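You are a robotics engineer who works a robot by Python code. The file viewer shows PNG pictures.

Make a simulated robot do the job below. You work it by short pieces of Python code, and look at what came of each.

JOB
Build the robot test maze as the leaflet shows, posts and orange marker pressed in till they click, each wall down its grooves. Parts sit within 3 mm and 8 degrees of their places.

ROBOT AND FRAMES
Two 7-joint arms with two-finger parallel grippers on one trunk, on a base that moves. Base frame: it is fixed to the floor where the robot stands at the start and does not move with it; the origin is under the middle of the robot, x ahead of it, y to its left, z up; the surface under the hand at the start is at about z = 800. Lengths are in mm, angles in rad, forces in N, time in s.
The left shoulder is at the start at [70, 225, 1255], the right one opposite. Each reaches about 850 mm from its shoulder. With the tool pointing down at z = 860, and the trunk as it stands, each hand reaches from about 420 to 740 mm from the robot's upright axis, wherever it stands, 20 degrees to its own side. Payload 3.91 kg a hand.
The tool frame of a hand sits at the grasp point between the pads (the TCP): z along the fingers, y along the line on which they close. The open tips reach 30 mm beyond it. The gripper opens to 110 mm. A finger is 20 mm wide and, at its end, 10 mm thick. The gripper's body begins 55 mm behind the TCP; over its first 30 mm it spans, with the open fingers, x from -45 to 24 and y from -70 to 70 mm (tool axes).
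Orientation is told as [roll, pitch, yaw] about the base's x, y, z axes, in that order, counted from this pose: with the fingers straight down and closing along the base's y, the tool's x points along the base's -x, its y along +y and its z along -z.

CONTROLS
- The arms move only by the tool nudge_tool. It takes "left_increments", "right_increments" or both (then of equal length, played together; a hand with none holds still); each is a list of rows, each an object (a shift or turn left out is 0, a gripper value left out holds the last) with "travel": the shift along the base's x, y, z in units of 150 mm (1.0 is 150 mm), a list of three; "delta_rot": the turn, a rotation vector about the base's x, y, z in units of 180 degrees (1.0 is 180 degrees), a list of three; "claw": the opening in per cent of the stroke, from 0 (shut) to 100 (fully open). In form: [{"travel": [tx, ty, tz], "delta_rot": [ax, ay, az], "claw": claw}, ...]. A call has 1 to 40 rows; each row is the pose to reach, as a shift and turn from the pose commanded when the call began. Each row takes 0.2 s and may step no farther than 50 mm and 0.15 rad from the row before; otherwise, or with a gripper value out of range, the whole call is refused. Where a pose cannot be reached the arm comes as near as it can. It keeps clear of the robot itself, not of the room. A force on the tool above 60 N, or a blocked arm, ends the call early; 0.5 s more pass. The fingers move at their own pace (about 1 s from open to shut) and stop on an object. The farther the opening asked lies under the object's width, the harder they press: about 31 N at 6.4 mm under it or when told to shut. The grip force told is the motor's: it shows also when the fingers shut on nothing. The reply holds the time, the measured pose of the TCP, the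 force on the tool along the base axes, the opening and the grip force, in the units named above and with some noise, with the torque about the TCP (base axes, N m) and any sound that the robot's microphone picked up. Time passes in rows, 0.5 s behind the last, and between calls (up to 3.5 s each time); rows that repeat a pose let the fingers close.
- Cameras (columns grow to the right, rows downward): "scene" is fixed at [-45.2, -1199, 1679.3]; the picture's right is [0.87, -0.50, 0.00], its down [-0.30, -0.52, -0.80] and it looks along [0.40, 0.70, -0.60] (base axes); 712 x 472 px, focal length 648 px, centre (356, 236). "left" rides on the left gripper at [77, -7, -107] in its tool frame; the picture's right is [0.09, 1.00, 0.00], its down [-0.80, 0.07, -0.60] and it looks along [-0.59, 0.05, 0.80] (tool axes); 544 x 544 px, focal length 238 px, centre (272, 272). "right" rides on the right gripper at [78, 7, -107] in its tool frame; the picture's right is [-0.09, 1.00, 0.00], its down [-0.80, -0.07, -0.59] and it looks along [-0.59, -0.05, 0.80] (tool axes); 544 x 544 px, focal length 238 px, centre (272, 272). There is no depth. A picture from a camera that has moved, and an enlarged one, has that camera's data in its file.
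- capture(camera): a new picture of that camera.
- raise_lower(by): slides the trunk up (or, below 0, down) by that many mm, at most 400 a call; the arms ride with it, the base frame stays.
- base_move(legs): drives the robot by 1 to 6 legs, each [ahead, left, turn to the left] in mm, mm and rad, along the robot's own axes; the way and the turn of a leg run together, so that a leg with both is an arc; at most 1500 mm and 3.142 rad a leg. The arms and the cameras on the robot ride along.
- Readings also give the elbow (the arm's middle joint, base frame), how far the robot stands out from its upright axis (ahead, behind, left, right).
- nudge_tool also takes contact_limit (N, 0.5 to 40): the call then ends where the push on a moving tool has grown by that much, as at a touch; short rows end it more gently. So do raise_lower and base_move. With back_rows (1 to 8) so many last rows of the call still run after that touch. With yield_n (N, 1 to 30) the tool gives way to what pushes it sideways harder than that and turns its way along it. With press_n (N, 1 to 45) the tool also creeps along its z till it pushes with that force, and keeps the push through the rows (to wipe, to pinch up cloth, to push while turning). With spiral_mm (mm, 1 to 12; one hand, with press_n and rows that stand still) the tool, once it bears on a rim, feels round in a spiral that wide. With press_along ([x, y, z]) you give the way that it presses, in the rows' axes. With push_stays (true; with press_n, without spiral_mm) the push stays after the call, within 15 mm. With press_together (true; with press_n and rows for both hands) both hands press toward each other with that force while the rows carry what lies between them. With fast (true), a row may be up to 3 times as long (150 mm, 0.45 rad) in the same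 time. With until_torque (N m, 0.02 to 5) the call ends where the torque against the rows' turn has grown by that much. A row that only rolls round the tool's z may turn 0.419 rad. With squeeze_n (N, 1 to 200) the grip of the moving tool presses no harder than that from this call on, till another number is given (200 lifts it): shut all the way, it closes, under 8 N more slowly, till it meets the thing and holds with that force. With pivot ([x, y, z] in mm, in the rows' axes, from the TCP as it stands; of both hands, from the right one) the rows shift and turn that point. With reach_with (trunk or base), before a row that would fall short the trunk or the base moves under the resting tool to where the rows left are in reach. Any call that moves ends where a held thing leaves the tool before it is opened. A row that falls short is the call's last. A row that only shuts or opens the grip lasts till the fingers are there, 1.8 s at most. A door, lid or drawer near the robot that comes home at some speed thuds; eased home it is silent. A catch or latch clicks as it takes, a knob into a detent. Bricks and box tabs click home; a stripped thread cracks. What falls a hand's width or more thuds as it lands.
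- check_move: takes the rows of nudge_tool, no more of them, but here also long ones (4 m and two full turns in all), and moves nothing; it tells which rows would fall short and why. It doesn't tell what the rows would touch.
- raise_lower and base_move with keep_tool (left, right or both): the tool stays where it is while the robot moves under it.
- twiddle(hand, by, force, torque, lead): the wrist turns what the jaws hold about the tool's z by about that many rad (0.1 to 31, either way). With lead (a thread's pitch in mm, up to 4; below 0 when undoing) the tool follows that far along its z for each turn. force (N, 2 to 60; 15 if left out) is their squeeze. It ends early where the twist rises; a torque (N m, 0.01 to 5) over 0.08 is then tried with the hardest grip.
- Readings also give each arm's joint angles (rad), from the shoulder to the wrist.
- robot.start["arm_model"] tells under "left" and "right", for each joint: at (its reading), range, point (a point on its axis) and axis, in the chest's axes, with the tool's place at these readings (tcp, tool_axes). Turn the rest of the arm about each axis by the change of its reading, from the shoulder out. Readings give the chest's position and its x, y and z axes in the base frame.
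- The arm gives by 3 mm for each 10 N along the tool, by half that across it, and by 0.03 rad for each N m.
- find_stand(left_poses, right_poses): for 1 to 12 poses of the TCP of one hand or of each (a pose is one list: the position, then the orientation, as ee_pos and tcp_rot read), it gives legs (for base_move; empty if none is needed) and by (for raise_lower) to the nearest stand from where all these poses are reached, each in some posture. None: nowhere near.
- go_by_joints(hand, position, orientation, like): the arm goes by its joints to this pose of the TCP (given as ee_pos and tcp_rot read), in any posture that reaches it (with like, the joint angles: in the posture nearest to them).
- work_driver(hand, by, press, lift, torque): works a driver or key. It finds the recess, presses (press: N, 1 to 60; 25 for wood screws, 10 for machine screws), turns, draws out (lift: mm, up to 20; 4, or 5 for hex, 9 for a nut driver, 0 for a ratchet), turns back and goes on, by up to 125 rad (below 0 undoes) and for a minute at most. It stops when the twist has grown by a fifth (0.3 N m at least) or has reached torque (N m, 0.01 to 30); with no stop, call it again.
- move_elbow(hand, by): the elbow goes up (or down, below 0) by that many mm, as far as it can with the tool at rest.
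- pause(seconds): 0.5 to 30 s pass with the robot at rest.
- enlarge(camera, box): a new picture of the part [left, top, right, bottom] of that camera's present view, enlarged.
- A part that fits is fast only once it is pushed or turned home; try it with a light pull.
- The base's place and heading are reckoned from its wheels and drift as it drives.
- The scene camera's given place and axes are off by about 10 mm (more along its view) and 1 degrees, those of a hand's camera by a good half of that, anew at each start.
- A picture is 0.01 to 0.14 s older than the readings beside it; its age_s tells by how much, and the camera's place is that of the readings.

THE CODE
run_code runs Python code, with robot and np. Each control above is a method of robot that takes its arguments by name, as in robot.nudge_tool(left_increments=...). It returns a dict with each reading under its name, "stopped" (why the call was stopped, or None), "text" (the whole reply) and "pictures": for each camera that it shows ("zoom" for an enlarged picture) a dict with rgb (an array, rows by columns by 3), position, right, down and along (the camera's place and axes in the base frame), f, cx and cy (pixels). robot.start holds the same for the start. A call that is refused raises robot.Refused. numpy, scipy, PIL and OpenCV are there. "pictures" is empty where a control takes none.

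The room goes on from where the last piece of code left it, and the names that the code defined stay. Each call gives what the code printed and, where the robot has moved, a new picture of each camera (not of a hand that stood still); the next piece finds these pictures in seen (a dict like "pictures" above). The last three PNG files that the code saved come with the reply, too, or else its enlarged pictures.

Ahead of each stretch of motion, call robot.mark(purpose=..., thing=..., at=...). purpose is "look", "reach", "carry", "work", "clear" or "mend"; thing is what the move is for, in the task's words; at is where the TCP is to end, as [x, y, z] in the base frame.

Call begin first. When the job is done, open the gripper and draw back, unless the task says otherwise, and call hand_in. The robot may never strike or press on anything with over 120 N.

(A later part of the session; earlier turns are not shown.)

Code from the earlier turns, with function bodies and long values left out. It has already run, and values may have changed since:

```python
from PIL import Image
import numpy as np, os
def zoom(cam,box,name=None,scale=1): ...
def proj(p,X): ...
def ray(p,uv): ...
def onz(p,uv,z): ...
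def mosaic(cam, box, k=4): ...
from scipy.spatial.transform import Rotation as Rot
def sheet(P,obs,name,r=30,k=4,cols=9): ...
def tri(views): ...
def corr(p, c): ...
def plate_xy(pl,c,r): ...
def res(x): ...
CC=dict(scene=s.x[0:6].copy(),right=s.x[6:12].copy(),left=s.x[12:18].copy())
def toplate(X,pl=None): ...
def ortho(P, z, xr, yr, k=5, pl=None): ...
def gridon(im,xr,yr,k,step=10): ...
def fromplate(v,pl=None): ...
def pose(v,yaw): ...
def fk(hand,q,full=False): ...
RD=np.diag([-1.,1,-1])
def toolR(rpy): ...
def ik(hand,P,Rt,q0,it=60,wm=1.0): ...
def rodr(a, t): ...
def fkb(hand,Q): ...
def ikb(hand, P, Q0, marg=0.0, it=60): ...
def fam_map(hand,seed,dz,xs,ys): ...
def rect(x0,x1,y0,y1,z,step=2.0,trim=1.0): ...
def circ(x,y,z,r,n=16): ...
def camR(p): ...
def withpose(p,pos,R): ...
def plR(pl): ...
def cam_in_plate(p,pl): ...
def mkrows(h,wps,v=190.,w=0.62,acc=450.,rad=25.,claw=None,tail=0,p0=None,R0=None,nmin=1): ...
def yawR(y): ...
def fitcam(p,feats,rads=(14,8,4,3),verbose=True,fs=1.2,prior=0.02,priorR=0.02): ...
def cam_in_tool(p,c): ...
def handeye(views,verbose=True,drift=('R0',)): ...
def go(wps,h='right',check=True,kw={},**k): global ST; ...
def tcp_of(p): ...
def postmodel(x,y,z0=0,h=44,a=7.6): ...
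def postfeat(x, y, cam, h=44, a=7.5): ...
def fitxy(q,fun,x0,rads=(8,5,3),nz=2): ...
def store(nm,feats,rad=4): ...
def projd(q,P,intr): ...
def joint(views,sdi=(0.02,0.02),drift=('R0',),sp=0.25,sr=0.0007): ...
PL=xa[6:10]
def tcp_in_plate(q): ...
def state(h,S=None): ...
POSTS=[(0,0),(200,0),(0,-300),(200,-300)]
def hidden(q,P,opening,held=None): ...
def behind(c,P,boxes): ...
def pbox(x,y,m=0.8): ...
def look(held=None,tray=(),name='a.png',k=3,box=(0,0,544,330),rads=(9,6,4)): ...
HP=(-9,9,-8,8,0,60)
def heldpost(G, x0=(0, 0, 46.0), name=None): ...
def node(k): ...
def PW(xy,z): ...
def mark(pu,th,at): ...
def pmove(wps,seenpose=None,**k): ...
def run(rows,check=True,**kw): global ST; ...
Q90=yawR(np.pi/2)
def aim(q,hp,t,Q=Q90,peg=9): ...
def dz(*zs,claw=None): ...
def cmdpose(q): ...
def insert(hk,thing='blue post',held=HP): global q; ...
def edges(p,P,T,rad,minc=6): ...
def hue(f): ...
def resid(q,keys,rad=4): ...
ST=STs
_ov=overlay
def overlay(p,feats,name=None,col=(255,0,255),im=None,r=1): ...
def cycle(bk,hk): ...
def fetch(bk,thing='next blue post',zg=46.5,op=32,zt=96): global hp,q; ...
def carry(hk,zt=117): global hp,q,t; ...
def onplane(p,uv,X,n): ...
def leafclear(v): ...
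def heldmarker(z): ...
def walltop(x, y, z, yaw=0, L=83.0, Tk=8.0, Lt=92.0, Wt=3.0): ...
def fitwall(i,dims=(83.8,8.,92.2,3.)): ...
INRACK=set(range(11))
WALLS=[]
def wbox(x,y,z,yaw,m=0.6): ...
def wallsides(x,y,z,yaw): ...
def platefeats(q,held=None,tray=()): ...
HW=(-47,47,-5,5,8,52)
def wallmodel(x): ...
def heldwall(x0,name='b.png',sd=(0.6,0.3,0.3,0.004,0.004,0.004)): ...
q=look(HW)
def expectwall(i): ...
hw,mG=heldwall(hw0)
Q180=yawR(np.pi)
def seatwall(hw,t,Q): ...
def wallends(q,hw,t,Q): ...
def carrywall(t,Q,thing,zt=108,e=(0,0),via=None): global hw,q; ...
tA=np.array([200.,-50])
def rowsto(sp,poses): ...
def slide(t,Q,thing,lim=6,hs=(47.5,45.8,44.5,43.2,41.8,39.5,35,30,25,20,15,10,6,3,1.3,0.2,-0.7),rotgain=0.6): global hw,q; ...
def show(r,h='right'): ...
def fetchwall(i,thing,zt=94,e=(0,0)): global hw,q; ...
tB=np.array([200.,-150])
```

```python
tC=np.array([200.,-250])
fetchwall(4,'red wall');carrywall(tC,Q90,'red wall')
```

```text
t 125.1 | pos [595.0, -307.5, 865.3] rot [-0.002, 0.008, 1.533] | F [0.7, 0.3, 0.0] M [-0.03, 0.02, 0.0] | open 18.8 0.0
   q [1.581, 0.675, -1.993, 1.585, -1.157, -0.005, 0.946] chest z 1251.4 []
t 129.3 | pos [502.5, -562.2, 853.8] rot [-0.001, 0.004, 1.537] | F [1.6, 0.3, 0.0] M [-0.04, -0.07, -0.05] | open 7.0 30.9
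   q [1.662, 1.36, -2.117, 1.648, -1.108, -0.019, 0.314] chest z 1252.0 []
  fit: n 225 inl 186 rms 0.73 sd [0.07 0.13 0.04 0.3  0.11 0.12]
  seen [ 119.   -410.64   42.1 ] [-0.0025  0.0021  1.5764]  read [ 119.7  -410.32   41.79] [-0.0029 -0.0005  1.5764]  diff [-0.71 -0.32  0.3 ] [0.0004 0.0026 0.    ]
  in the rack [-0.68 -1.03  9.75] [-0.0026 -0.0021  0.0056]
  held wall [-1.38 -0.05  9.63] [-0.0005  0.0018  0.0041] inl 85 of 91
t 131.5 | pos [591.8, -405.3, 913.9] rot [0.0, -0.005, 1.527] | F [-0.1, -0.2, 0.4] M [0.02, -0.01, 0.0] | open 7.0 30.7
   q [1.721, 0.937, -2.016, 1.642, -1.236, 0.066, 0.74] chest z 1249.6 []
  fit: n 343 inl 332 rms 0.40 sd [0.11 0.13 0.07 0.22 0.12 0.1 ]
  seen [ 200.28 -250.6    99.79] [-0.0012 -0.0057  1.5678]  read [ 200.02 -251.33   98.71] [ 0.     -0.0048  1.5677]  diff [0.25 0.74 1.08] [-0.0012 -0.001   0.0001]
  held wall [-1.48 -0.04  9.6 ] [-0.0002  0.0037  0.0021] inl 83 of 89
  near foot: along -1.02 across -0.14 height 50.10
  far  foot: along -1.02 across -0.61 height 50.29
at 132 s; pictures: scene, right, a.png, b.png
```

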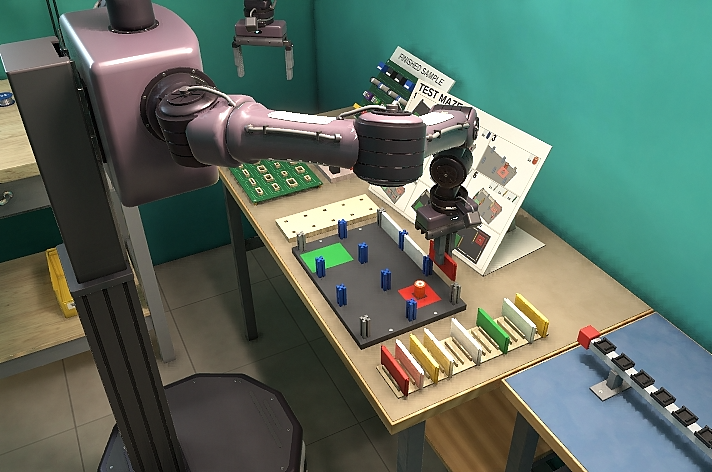

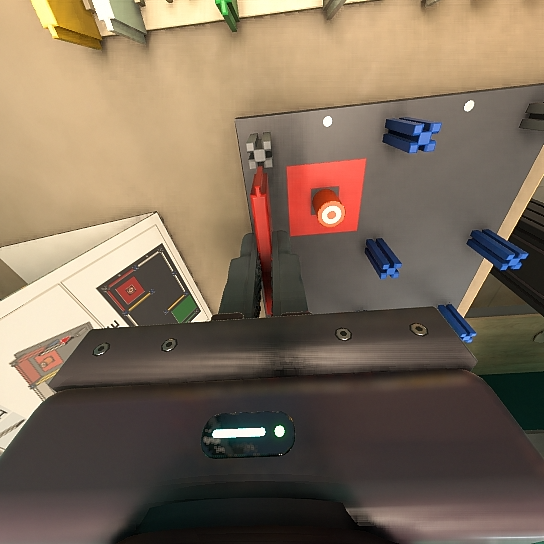

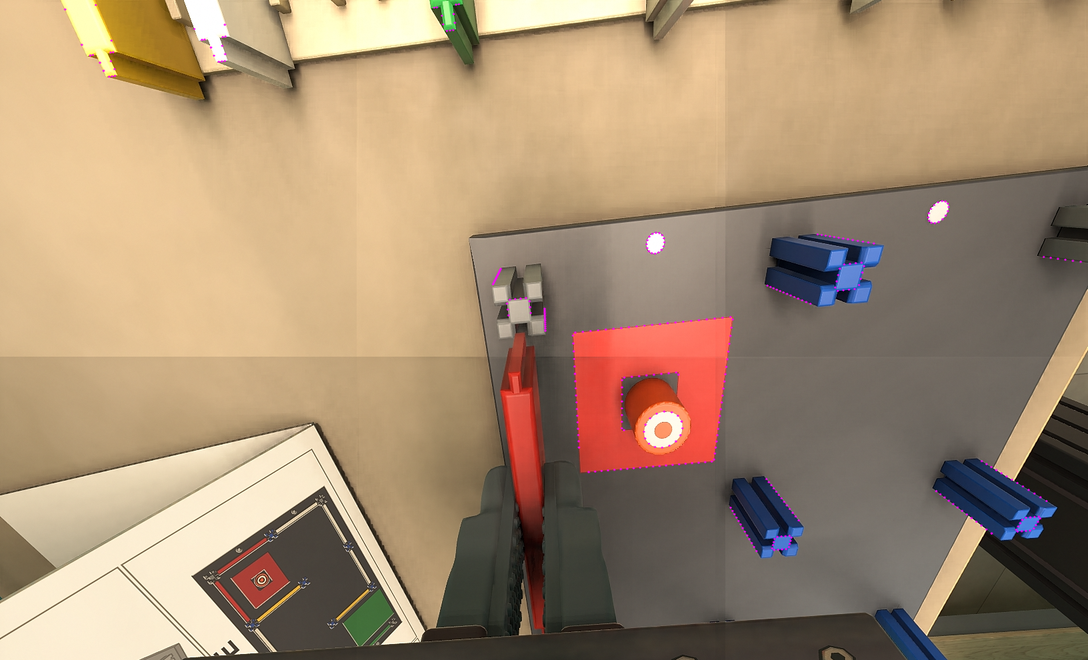

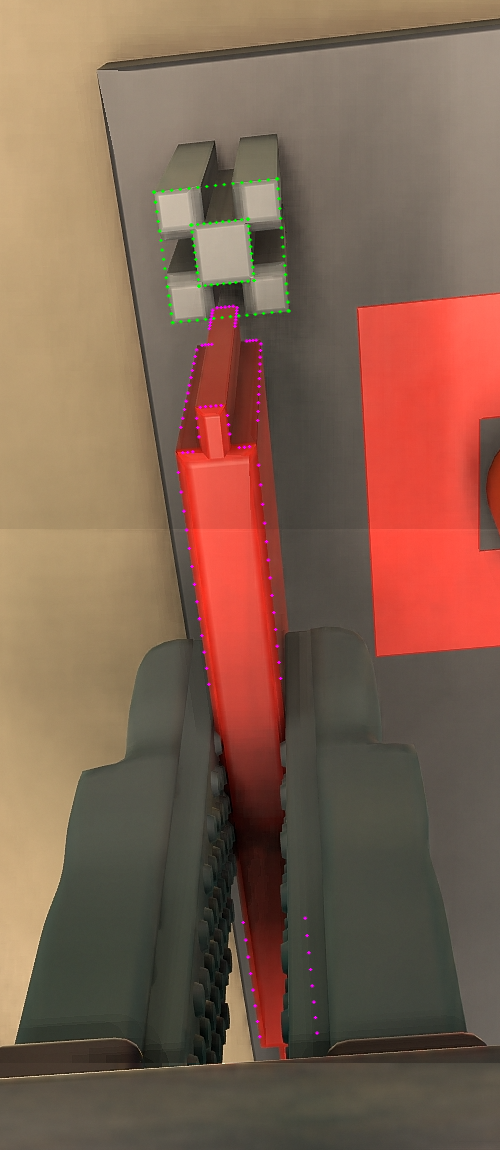

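```python
SHOW={'b.png'};slide(tC,Q90,'red wall',rotgain=0.7)
```

```text
t 135.1 | pos [591.6, -406.2, 863.1] rot [0.002, 0.003, 1.539] | F [0.3, -0.4, 4.8] M [0.0, 0.0, 0.01] | open 7.0 31.1
   q [1.611, 0.895, -2.035, 1.571, -1.138, 0.023, 0.707] chest z 1249.5 []
  fit: n 212 inl 209 rms 0.49 sd [0.14 0.17 0.1  0.28 0.24 0.18]
  seen [ 199.99 -251.06   50.65] [0.0022 0.0005 1.5777]  read [ 200.35 -251.93   48.77] [0.0028 0.0019 1.5776]  diff [-0.36  0.86  1.88] [-0.0006 -0.0014  0.0002]
  near foot: along -0.25 across -0.13 height 1.25
  far  foot: along -0.25 across 0.32 height 0.86
at 135 s; pictures: scene, right, b.png
```

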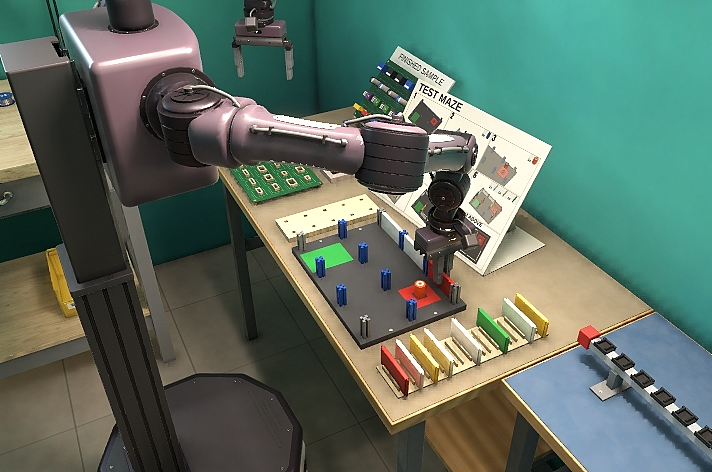

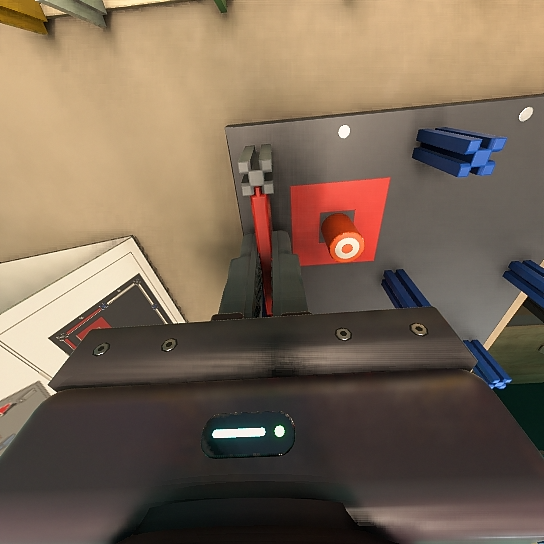

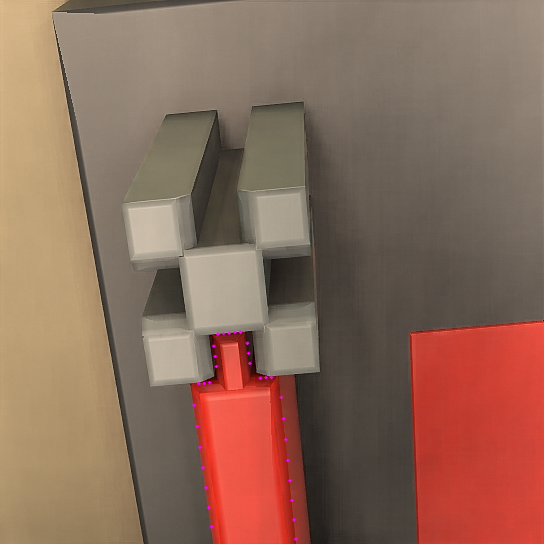

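```python
def slide(t,Q,thing,lim=6,hs=(47.8,46.2,45.0,43.8,42.4,40,35.5,30.5,25.5,20.5,15.5,10.5,6.5,3.5,1.8,0.6,-0.3),rotgain=0.7):
    global q,hw
    sp=tcp_in_plate(q);seat,Rs=seatwall(hw,t,Q)
    rv=(Rs*sp[1].inv()).as_rotvec();rv=np.sign(rv)*np.maximum(np.abs(rv)-[0.003,0.003,0.005],0)   # leave what lies within the joints' play
    Rs=Rot.from_rotvec(rv)*sp[1]
    seat=np.r_[t,0]-Rs.as_matrix()@RD@(hw[:3]+Rot.from_rotvec(hw[3:6]).apply([0,0,40.]))
    mark('work','slide the '+thing+' down its grooves',fromplate(seat))
    run(rowsto(sp,[(seat+[0,0,h],Rs) for h in hs]),contact_limit=lim)
    q=look(HW);wallends(q,hw,t,Q)
    G=zoom('right',[215,125,315,225]);overlay(cam_in_tool(G,CC['right']),[(wallmodel(hw)[0][wallmodel(hw)[0][:,2]<hw[2]+2],None)],'b.png')
    assert tcp_in_plate(q)[0][2]-seat[2]<2
    WALLS.append((t[0],t[1],0. if Q is Q90 else np.pi/2))
SHOW={'a.png','b.png'}
tD=np.array([150.,0])
fetchwall(9,'white wall',e=(0,0.4));carrywall(tD,Q180,'white wall',e=(0,-0.8))
```

```text
t 136.3 | pos [592.4, -406.6, 863.2] rot [0.005, 0.004, 1.536] | F [-1.0, 0.3, 0.1] M [-0.01, 0.01, -0.02] | open 18.8 0.1
   q [1.609, 0.894, -2.035, 1.569, -1.14, 0.024, 0.709] chest z 1249.8 []
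t 139.2 | pos [656.6, -568.1, 854.3] rot [0.003, 0.0, 1.532] | F [0.1, -0.5, -0.4] M [0.0, 0.03, 0.01] | open 6.7 30.6
   q [1.524, 0.817, -2.077, 0.904, -1.108, 0.295, 0.206] chest z 1253.5 []
  fit: n 98 inl 82 rms 0.78 sd [0.17 0.23 0.11 0.54 0.33 0.2 ]
  seen [ 270.58 -409.34   41.67] [ 0.0016 -0.0021  1.5707]  read [ 270.86 -408.77   40.04] [ 0.0019 -0.0002  1.5709]  diff [-0.28 -0.57  1.63] [-0.0003 -0.0019 -0.0002]
  in the rack [0.65 0.51 9.32] [ 0.0016  0.0021 -0.0001]
  held wall [ 0.76 -0.02  9.44] [-0.0031  0.0007 -0.0016] inl 80 of 90
t 143.6 | pos [549.9, -153.9, 912.3] rot [-0.003, -0.001, 3.101] | F [0.0, -1.4, -0.2] M [0.02, 0.02, -0.03] | open 6.7 30.6
   q [1.717, 0.337, -2.0, 1.712, -1.168, 0.082, -0.166] chest z 1252.1 []
  fit: n 213 inl 202 rms 0.44 sd [0.15 0.22 0.13 0.28 0.21 0.13]
  seen [149.22  -0.79  98.89] [-0.0045 -0.0009  3.1382]  read [148.33  -2.72  98.96] [-0.0046 -0.0012  3.1367]  diff [ 0.89  1.93 -0.08] [0.     0.0003 0.0016]
  held wall [ 0.71 -0.01  9.38] [-0.0022  0.0026 -0.0013] inl 82 of 90
  near foot: along -0.01 across 0.73 height 49.58
  far  foot: along -0.01 across 0.55 height 49.43
at 144 s; pictures: scene, right, a.png, b.png
```

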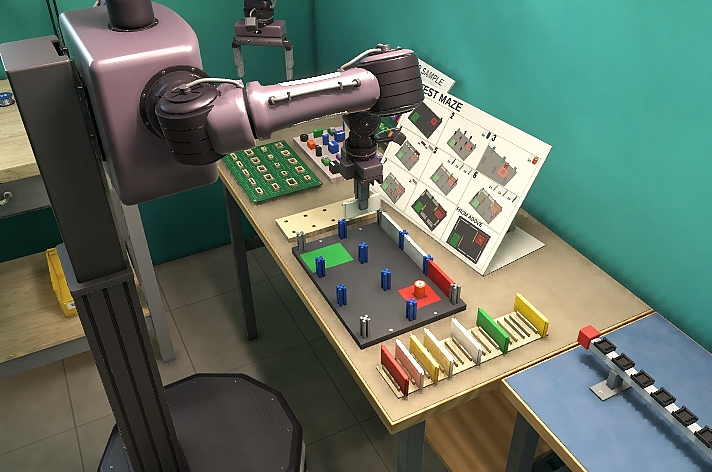

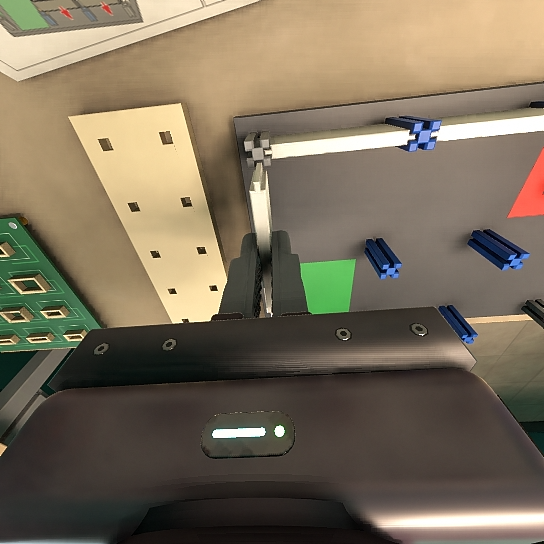

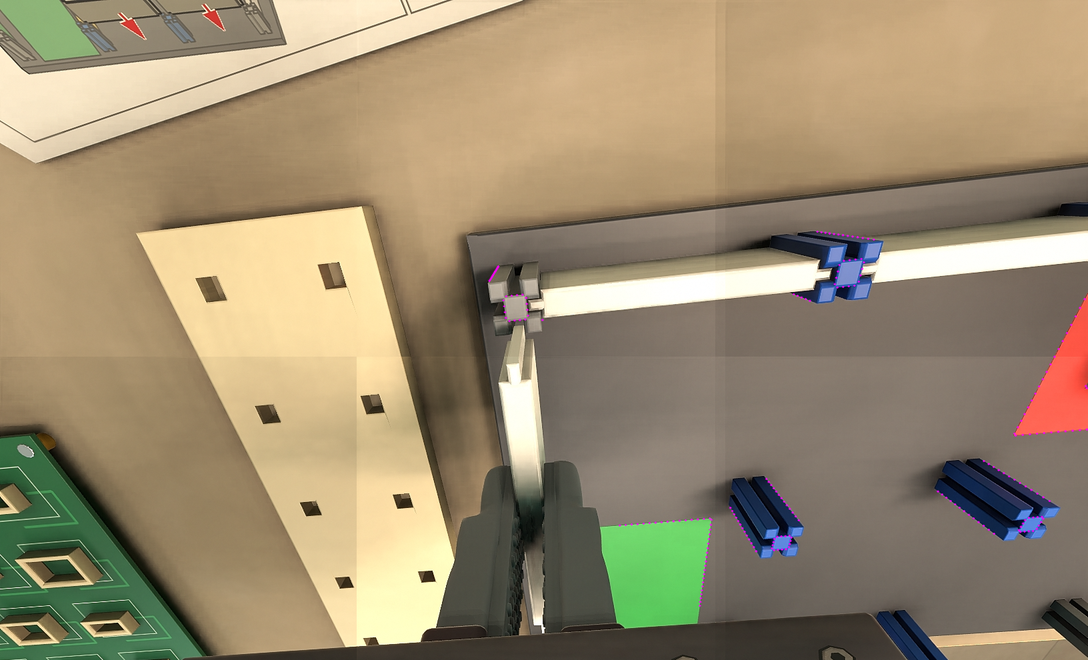

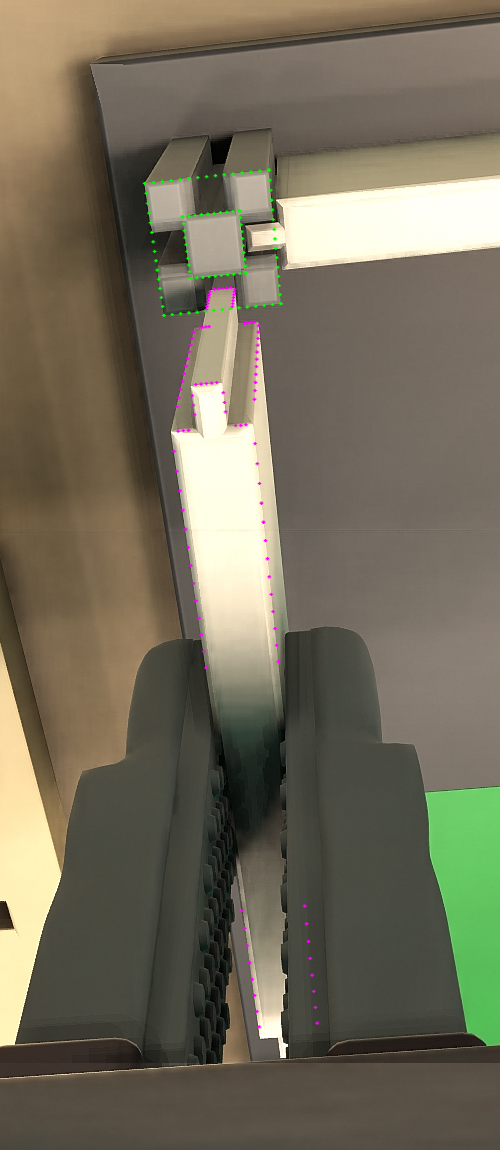

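```python
SHOW={'b.png'};slide(tD,Q180,'white wall')
```

```text
t 147.4 | pos [550.5, -152.4, 863.5] rot [-0.003, -0.001, 3.102] | F [-0.8, 1.6, 1.1] M [0.01, -0.01, 0.06] | open 6.7 31.5
   q [1.644, 0.295, -2.073, 1.642, -1.08, 0.035, -0.192] chest z 1250.0 ['heard: pop']
  fit: n 105 inl 94 rms 0.28 sd [0.27 0.16 0.13 0.24 0.48 0.38]
  seen [149.17  -0.62  50.56] [-0.0068 -0.0013  3.1409]  read [148.15  -2.58  50.41] [-0.004  -0.0006  3.1404]  diff [1.02 1.95 0.15] [-0.0028 -0.0007  0.0005]
  near foot: along -0.07 across 0.33 height 1.23
  far  foot: along -0.07 across 0.39 height 1.11
at 147 s; pictures: scene, right, b.png
```

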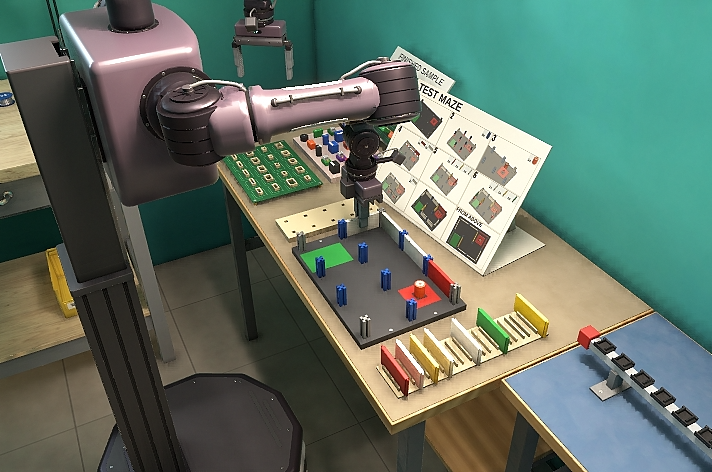

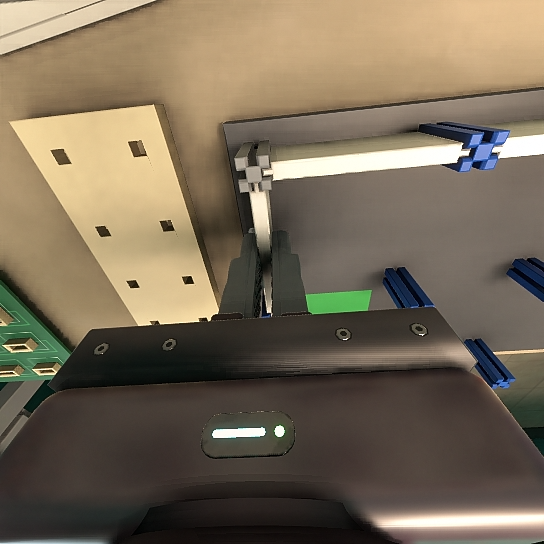

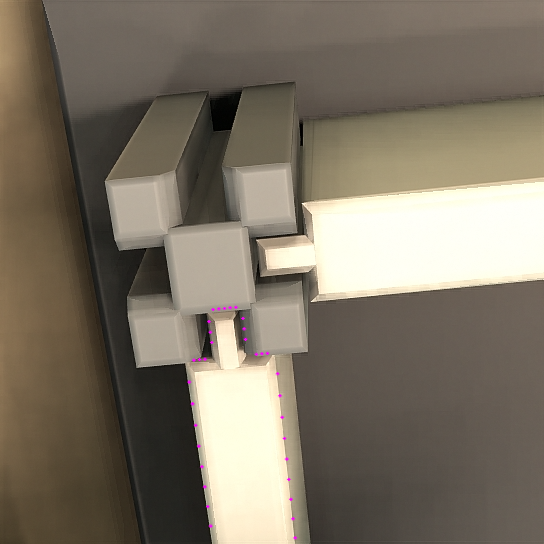

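```python
print(ST['text'])
Z1=zoom('scene',[322,200,392,260],'a.png',1.6)
Z2=zoom('right',[235,265,295,325],'b.png',1.5)
```

```text
time_s: 147.4
left_ee_pos: [488.2, 204.5, 1102.8]
left_tcp_rot: [-0.001, 0.001, 0.9]
left_wrist_force: [0.0, -0.3, 0.8]
left_wrist_torque: [-0.02, -0.03, 0.01]
left_opening: 110.1
left_gripper_force: 0.1
left_joint angles: [2.649, 1.077, -2.414, 2.149, -1.466, 0.452, -2.922]
left_elbow: [256.6, 381.7, 1381.0]
right_ee_pos: [550.5, -152.4, 863.5]
right_tcp_rot: [-0.003, -0.001, 3.102]
right_wrist_force: [-0.8, 1.6, 1.1]
right_wrist_torque: [0.01, -0.01, 0.06]
right_opening: 6.7
right_gripper_force: 31.5
right_joint angles: [1.644, 0.295, -2.073, 1.642, -1.08, 0.035, -0.192]
right_elbow: [463.9, -394.6, 1262.5]
right joints allow a turn about the tool's z of: [3.316, -3.142]
trunk travel left (down, up): [-745.0, 195.0]
robot x, y, heading: [98.8, -100.6, -0.002]
stands out: [554.0, 265.0, 564.0, 367.0]
chest position: [104.4, -98.7, 1250.0]
chest axes: [[1.0, 0.0001, -0.0036], [-0.0001, 1.0, -0.0015], [0.0036, 0.0015, 1.0]]
heard: pop
at 147 s; pictures: a.png, b.png
```

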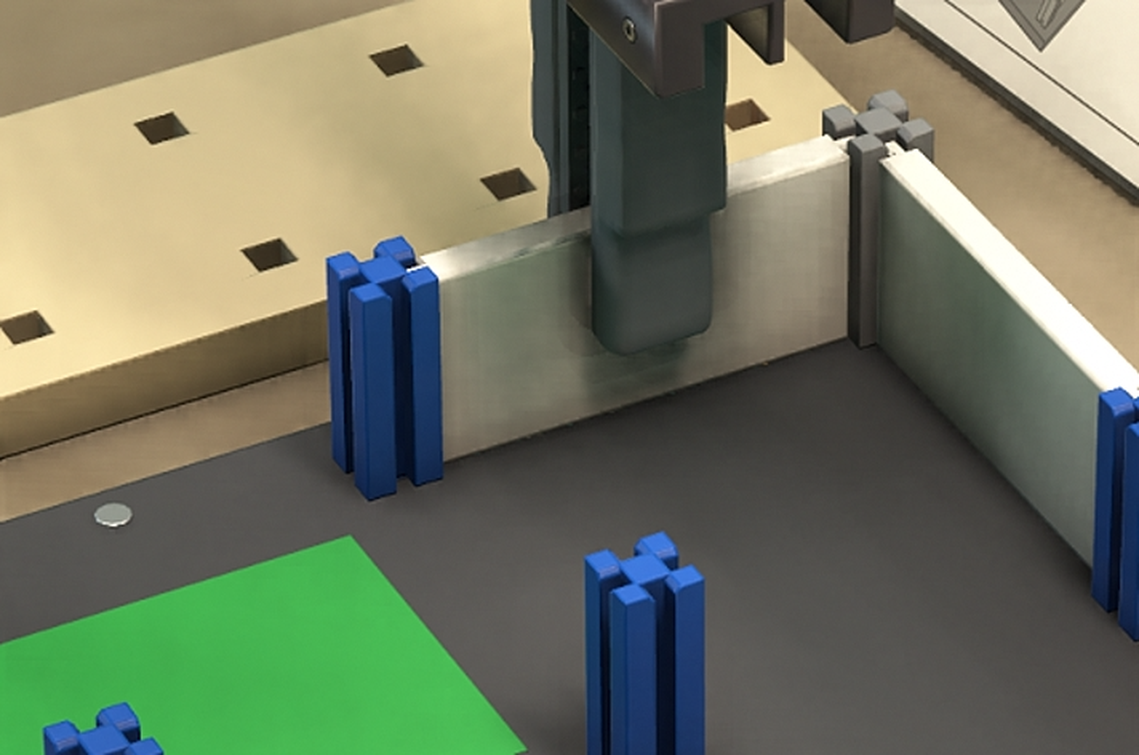

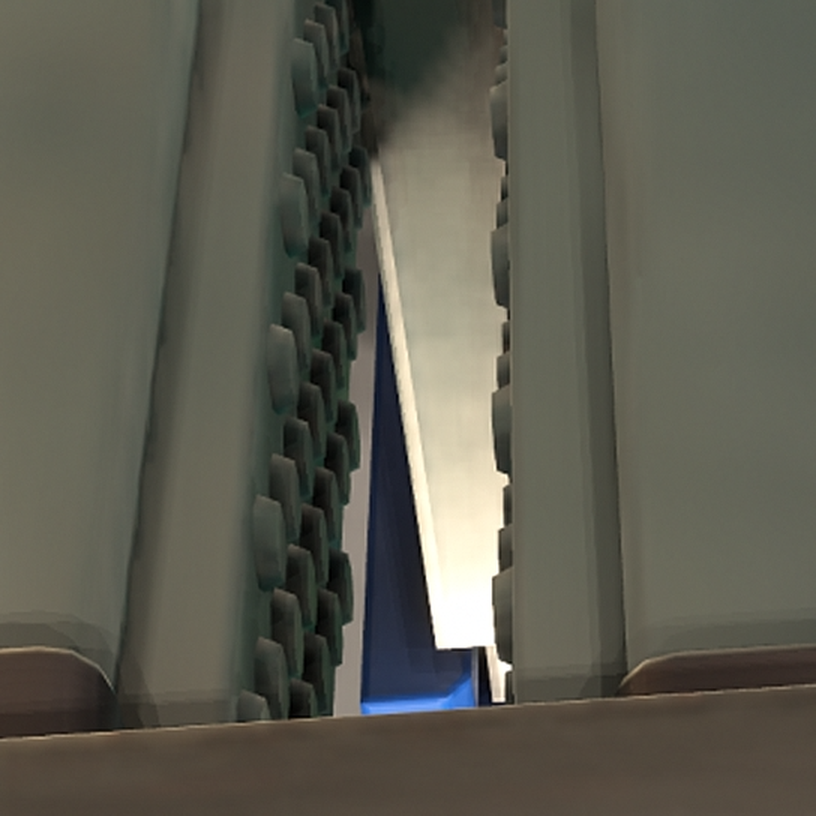

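```python
sp=cmdpose(q)
mark('mend','blue post that may have popped loose',fromplate((100,0,47)))
run([{'travel':[0,0,0],'claw':30/1.1}],check=False)
run(pmove([((100,-0.1,47),Q180)],sp,v=100,claw=30))
SHOW={'a.png'}
POSTS.remove((100.,0.))
q=look()
POSTS.append((100.,0.))
G=zoom('right',[223,185,313,275]);g=withpose(G,q['position'],camR(q))
print('post top/edges fit',fitxy(g,lambda x:rect(x[0]-3.5,x[0]+3.5,x[1]-3.5,x[1]+3.5,44,0.8,0.8),(100,0)))
Image.fromarray(_ov(g,[postmodel(100,0,a=7.5),rect(92.5,107.5,-7.5,7.5,44,1,0)])).resize((900,900),Image.LANCZOS).save('b.png')
```

```text
t 148.3 | pos [550.4, -155.1, 861.6] rot [-0.002, -0.001, 3.101] | F [-0.1, 0.2, 0.1] M [0.03, 0.0, 0.0] | open 29.8 0.0
   q [1.644, 0.297, -2.075, 1.642, -1.08, 0.033, -0.192] chest z 1249.9 []
t 149.4 | pos [499.3, -151.3, 858.3] rot [0.002, 0.009, 3.102] | F [-0.2, 0.2, 0.4] M [0.0, -0.02, -0.01] | open 29.8 0.0
   q [1.627, 0.321, -2.063, 1.812, -1.096, -0.068, -0.068] chest z 1249.9 []
  fit: n 141 inl 138 rms 0.40 sd [0.18 0.27 0.08 0.43 0.29 0.26]
  seen [99.38  0.02 46.  ] [0.0009 0.0049 3.1395]  read [98.24 -0.61 44.86] [0.0023 0.0059 3.1379]  diff [1.14 0.63 1.14] [-0.0014 -0.001   0.0016]
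post top/edges fit (array([99.77449343, -0.05406726]), 21, 32)
at 149 s; pictures: scene, right, a.png, b.png
```

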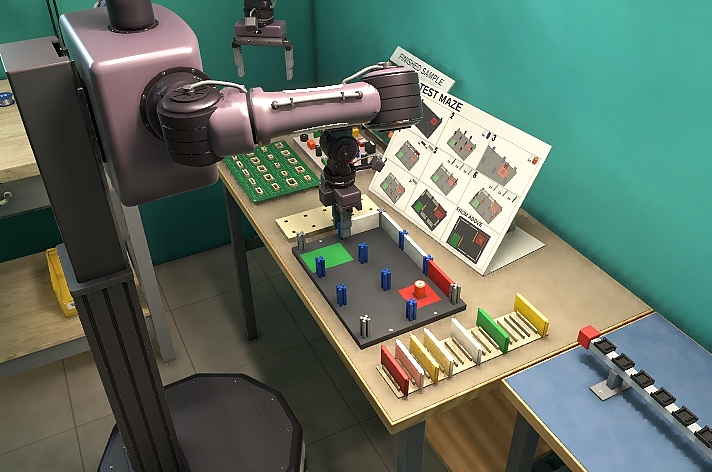

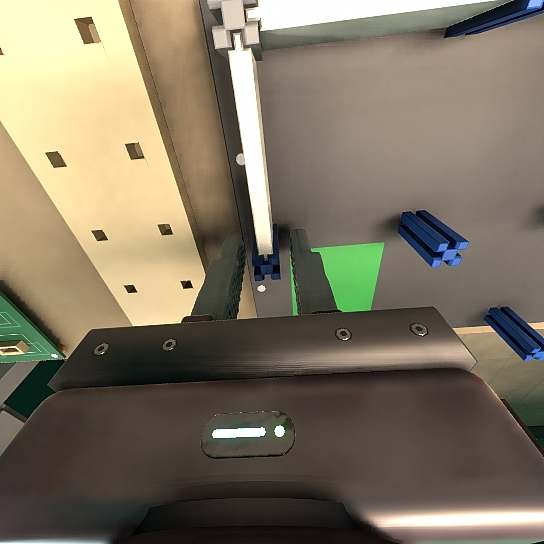

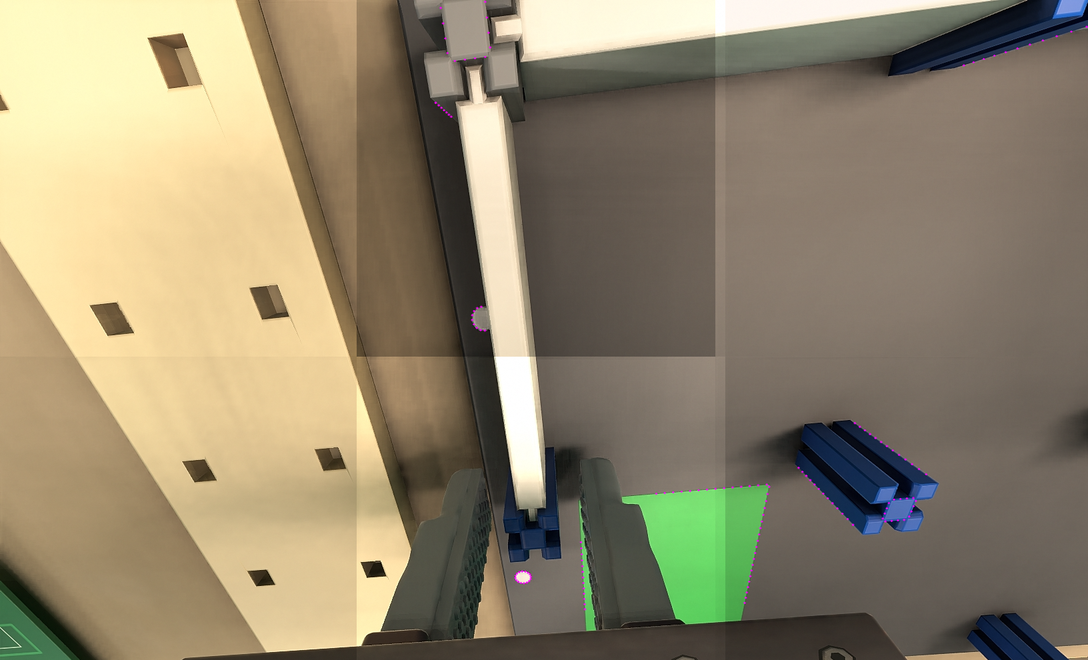

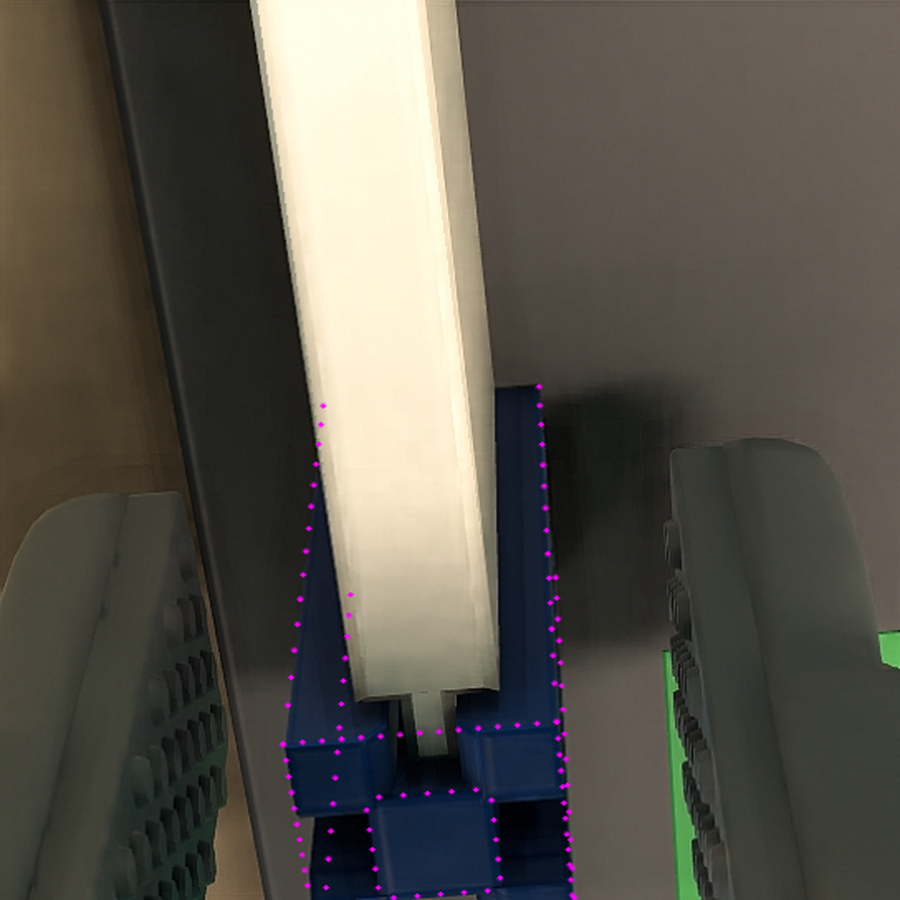

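```python
run([{'travel':[0,0,0],'claw':0}],check=False)
run(dz(-1.2,-2.4,-3.5,-3.5),check=False)
```

```text
t 150.4 | pos [499.7, -151.5, 858.0] rot [0.0, 0.009, 3.102] | F [0.7, 1.9, 0.2] M [0.06, -0.08, 0.02] | open 14.7 31.2
   q [1.625, 0.325, -2.063, 1.812, -1.094, -0.068, -0.072] chest z 1249.9 ['heard: snap']
t 151.3 | pos [499.7, -151.5, 858.0] rot [0.0, 0.009, 3.102] | F [-1.3, -0.3, 8.2] M [0.07, 0.05, 0.03] | open 14.7 30.6
   q [1.623, 0.321, -2.063, 1.805, -1.094, -0.066, -0.075] chest z 1249.5 []
at 151 s; pictures: scene, right
```

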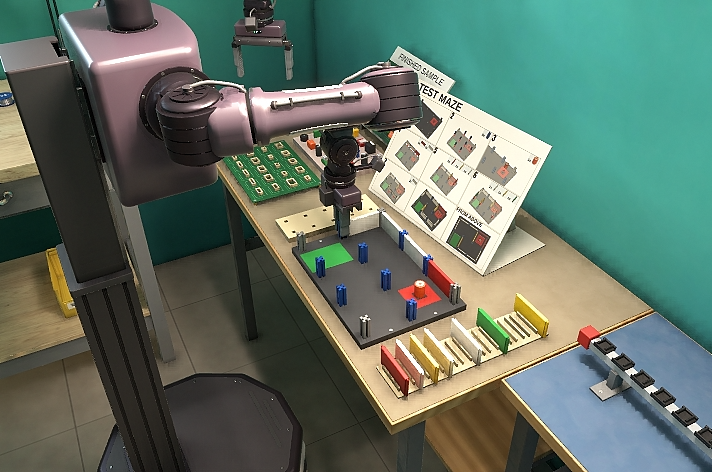

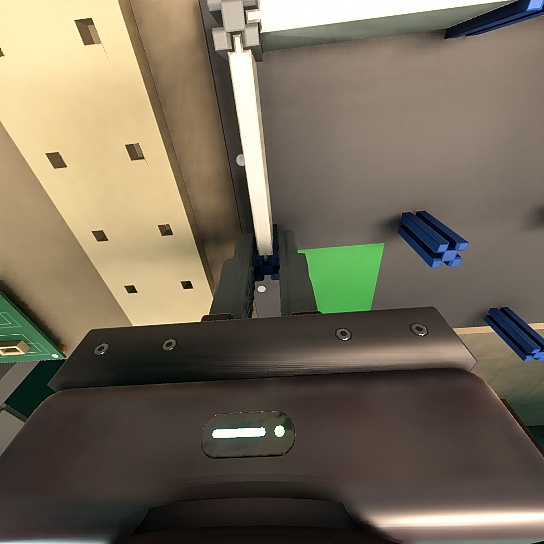

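```python
run(dz(2.2,4.2,5.0,5.0,5.0),check=False)
POSTS.remove((100.,0.));q=look(HP);POSTS.append((100.,0.))
```

```text
t 152.4 | pos [499.8, -151.5, 858.0] rot [0.0, 0.006, 3.101] | F [-1.0, 0.5, -3.9] M [0.11, 0.0, 0.01] | open 14.7 31.0
   q [1.625, 0.323, -2.061, 1.808, -1.096, -0.066, -0.072] chest z 1249.3 []
  fit: n 119 inl 116 rms 0.43 sd [0.18 0.27 0.08 0.44 0.3  0.27]
  seen [99.86 -0.04 45.91] [-0.0005  0.0029  3.1397]  read [100.05  -0.71  45.7 ] [0.0008 0.0042 3.1397]  diff [-0.19  0.67  0.21] [-0.0013 -0.0013  0.    ]
at 152 s; pictures: scene, a.png
```

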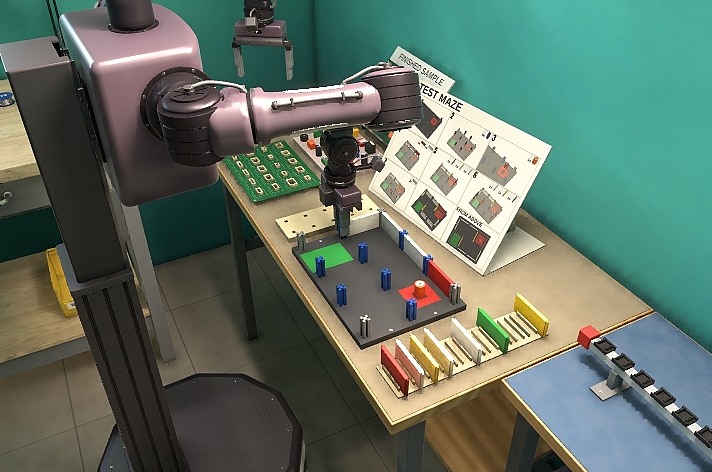

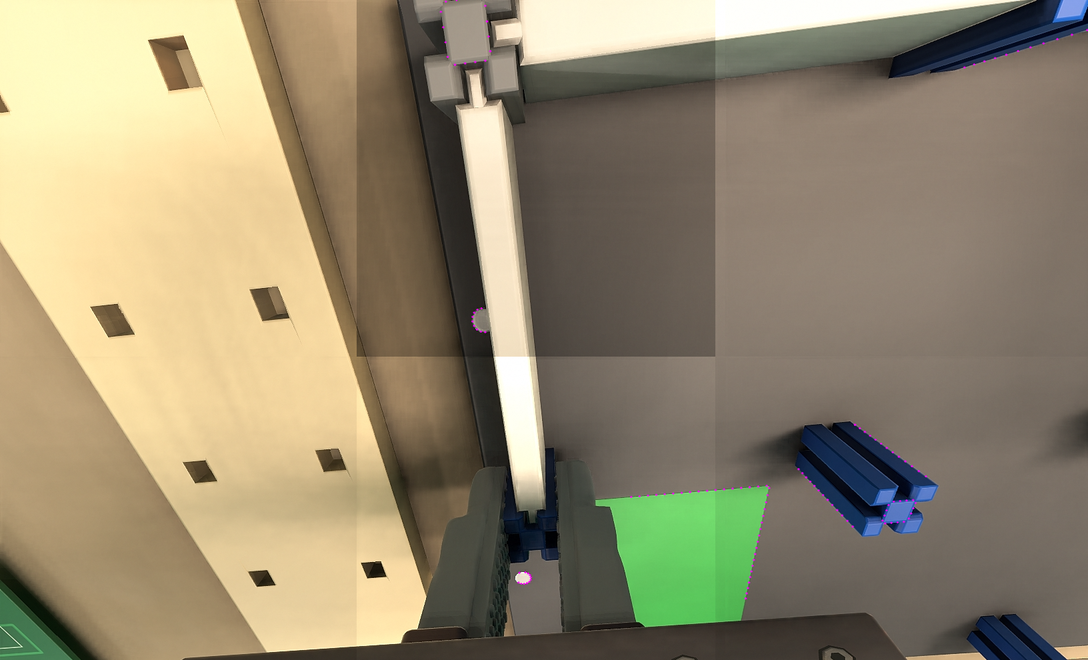

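```python
def fetchwall(i,thing,zt=94,e=(0,0),op0=19,what='wall in its grooves'):
    global q,hw
    sp=cmdpose(q);b=np.array([30.*i+0.05,-410])
    mark('clear',what,fromplate((sp[0][0],sp[0][1],zt)))
    run([{'travel':[0,0,0],'claw':op0/1.1}],check=False)
    mark('reach',thing,PW(b,42.4));b=b+e
    rows=pmove([(sp[0][0],sp[0][1],zt),((b[0],b[1],zt),Q90),(b[0],b[1],42.6)],sp,rad=[18,20],claw=19)
    for r_ in rows[:3]: r_['claw']=op0/1.1
    rows+=[dict(rows[-1]),dict(rows[-1],claw=0)]
    run(rows);INRACK.discard(i)
    assert ST['stopped'] is None and 6<ST['right_opening']<8.6 and 'heard' not in ST['text']
    q=look(HW,name='c.png');hw,m=heldwall(expectwall(i),name=None)
def stage(t,Q,hs,lim=5,rot=True,gain=1.0,dead=0.0):
    global q
    sp=tcp_in_plate(q);seat,Rs=seatwall(hw,t,Q)
    rv=(Rs*sp[1].inv()).as_rotvec();rv=np.sign(rv)*np.maximum(np.abs(rv)-[0.003,0.003,0.005],0)*rot
    Rs=Rot.from_rotvec(rv)*sp[1]
    seat=np.r_[t,0]-Rs.as_matrix()@RD@(hw[:3]+Rot.from_rotvec(hw[3:6]).apply([0,0,40.]))
    d=seat[:2]-sp[0][:2];seat[:2]=sp[0][:2]+gain*d*(np.abs(d)>dead)
    run(rowsto(sp,[(seat+[0,0,h],Rs) for h in hs]),contact_limit=lim)
    q=look(HW);wallends(q,hw,t,Q)
    return tcp_in_plate(q)[0][2]-seat[2]
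def walloff(t,Q):
    pp,RR=tcp_in_plate(q);Rt=RR.as_matrix()@RD;Rw=Rot.from_rotvec(hw[3:6]).as_matrix();A=Q.as_matrix()@RD
    return np.array([(A.T@(pp+Rt@(hw[:3]+Rw@[s*46.1,0,40.])-(np.r_[t,0]+A@[s*46.1,0,0])))[:2] for s in (1,-1)])
def mouth(t,Q,thing):
    mark('work','slide the '+thing+' down its grooves',fromplate(seatwall(hw,t,Q)[0]))
    stage(t,Q,(48,46.6))
SHOW={'a.png','b.png'}
tE=np.array([150.,-200])
fetchwall(10,'yellow wall',op0=30,what='pressed-in post');carrywall(tE,Q180,'yellow wall')
```

```text
t 153.7 | pos [501.5, -152.4, 858.6] rot [0.002, 0.006, 3.101] | F [0.8, 0.3, 0.7] M [-0.02, -0.01, -0.02] | open 30.6 0.0
   q [1.625, 0.323, -2.063, 1.806, -1.098, -0.066, -0.073] chest z 1249.5 []
t 158.9 | pos [686.5, -566.8, 855.9] rot [0.001, 0.001, 1.527] | F [0.8, 0.0, 0.0] M [0.0, 0.02, 0.04] | open 6.8 30.7
   q [1.491, 0.658, -2.122, 0.646, -1.126, 0.424, 0.145] chest z 1248.4 []
  fit: n 49 inl 40 rms 0.87 sd [0.29 0.86 0.94 1.31 1.22 1.1 ]
  seen [ 301.47 -408.47   42.78] [ 0.001  -0.0075  1.578 ]  read [ 300.71 -408.15   41.89] [ 0.0019 -0.0021  1.5677]  diff [ 0.76 -0.32  0.89] [-0.0009 -0.0054  0.0103]
  in the rack [ 1.57  1.42 10.42] [0.001  0.0075 0.0072]
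  held wall [-0.21 -0.14 10.37] [-0.0121  0.0101  0.0009] inl 61 of 68
t 163.3 | pos [542.3, -355.5, 911.6] rot [0.001, 0.006, 3.091] | F [-0.3, 0.3, 0.4] M [-0.01, 0.0, 0.01] | open 6.8 30.9
   q [1.861, 0.901, -2.19, 1.902, -1.141, 0.037, -0.564] chest z 1248.5 []
  fit: n 528 inl 502 rms 0.44 sd [0.07 0.11 0.03 0.15 0.08 0.04]
  seen [ 149.07 -201.7    99.4 ] [0.0026 0.0057 3.1291]  read [ 147.06 -203.13   97.42] [0.0025 0.0051 3.1291]  diff [2.01 1.43 1.98] [ 0.      0.0006 -0.    ]
  held wall [-0.98 -0.09 10.27] [-0.0037  0.0031 -0.0007] inl 81 of 92
  near foot: along -1.51 across 2.43 height 49.53
  far  foot: along -1.50 across 1.34 height 48.72
at 163 s; pictures: scene, right, a.png, b.png
```

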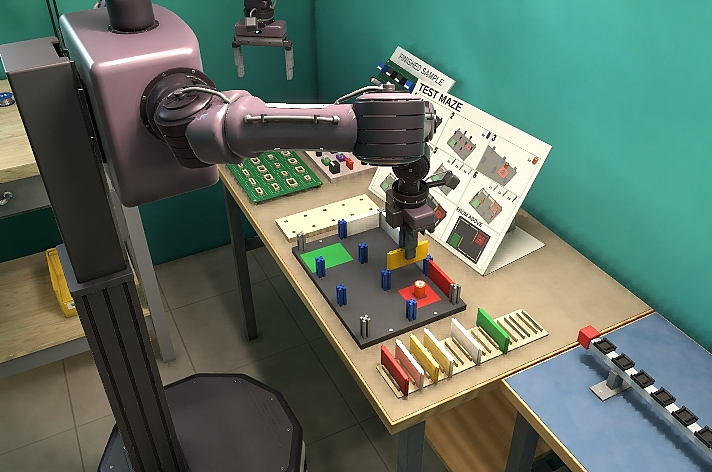

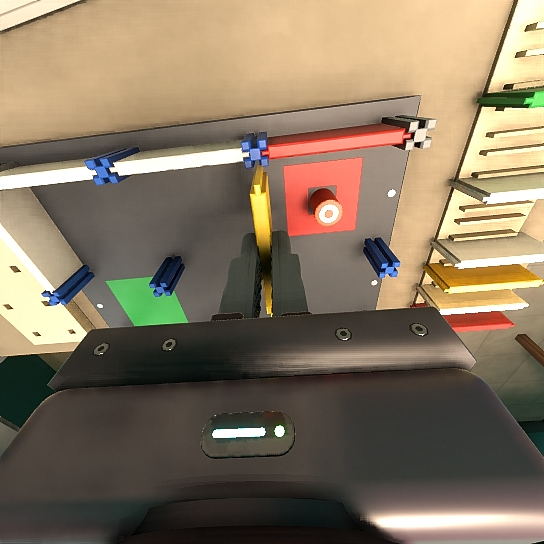

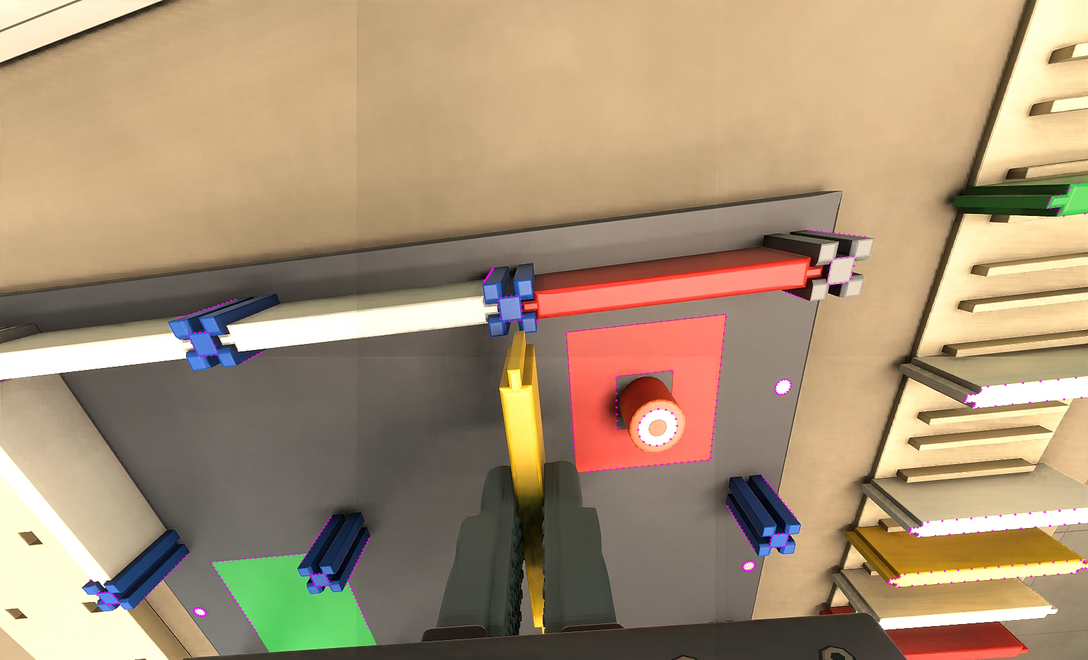

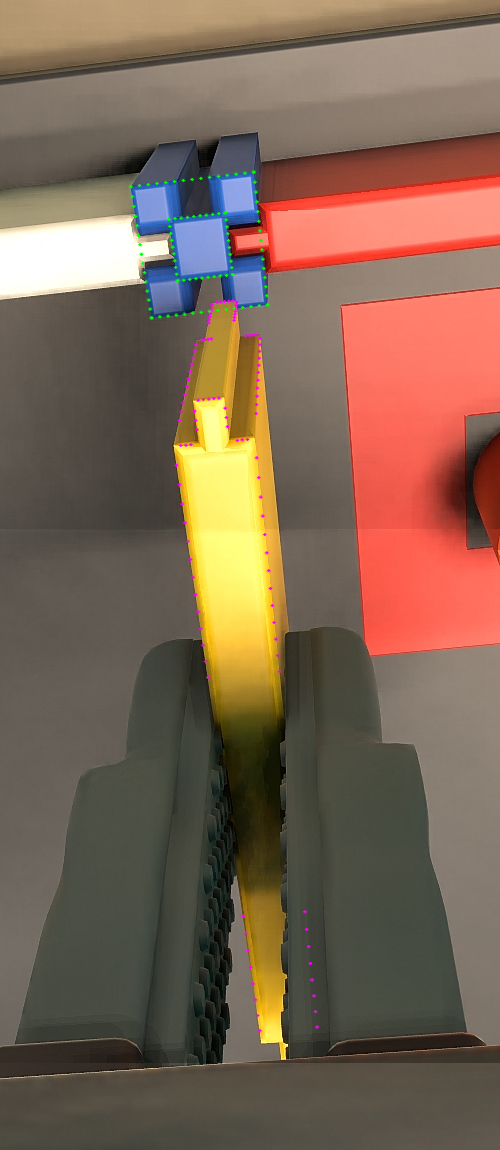

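```python
SHOW={'b.png'}
def closeup(t,Q):
    global hw
    hw,m=heldwall(hw,name=None,sd=(0.4,0.2,0.2,0.003,0.003,0.003));wallends(q,hw,t,Q)
    mp=withpose(m,q['position'],camR(q));A=Q.as_matrix()@RD;c=np.r_[t,0]+A@[50,0,0]
    im=_ov(m,[wallmodel(hw)]);im=_ov(mp,[rect(c[0]-3.5,c[0]+3.5,c[1]-3.5,c[1]+3.5,44,0.7,0),rect(c[0]-7.5,c[0]+7.5,c[1]-7.5,c[1]+7.5,44,1,0)],col=(0,255,0),im=im)
    Image.fromarray(im[120:520,60:380]).resize((640,800),Image.LANCZOS).save('b.png')
mouth(tE,Q180,'yellow wall');closeup(tE,Q180)
```

```text
t 164.0 | pos [544.3, -354.2, 909.6] rot [0.004, 0.005, 3.101] | F [-0.2, 0.0, -0.3] M [-0.02, 0.03, 0.01] | open 6.8 31.1
   q [1.852, 0.89, -2.19, 1.892, -1.138, 0.037, -0.571] chest z 1247.8 []
  fit: n 511 inl 484 rms 0.44 sd [0.08 0.11 0.03 0.15 0.08 0.05]
  seen [ 151.06 -199.68   97.19] [0.0031 0.0033 3.1379]  read [ 149.42 -199.31   95.73] [0.0033 0.0049 3.1369]  diff [ 1.65 -0.37  1.46] [-0.0001 -0.0016  0.0011]
  near foot: along 0.37 across 0.03 height 47.21
  far  foot: along 0.37 across -0.24 height 46.61
  held wall [-0.93 -0.07 10.17] [-0.0029  0.0038 -0.0007] inl 71 of 87
  near foot: along 0.45 across 0.02 height 47.34
  far  foot: along 0.45 across -0.25 height 46.68
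at 164 s; pictures: scene, b.png
```

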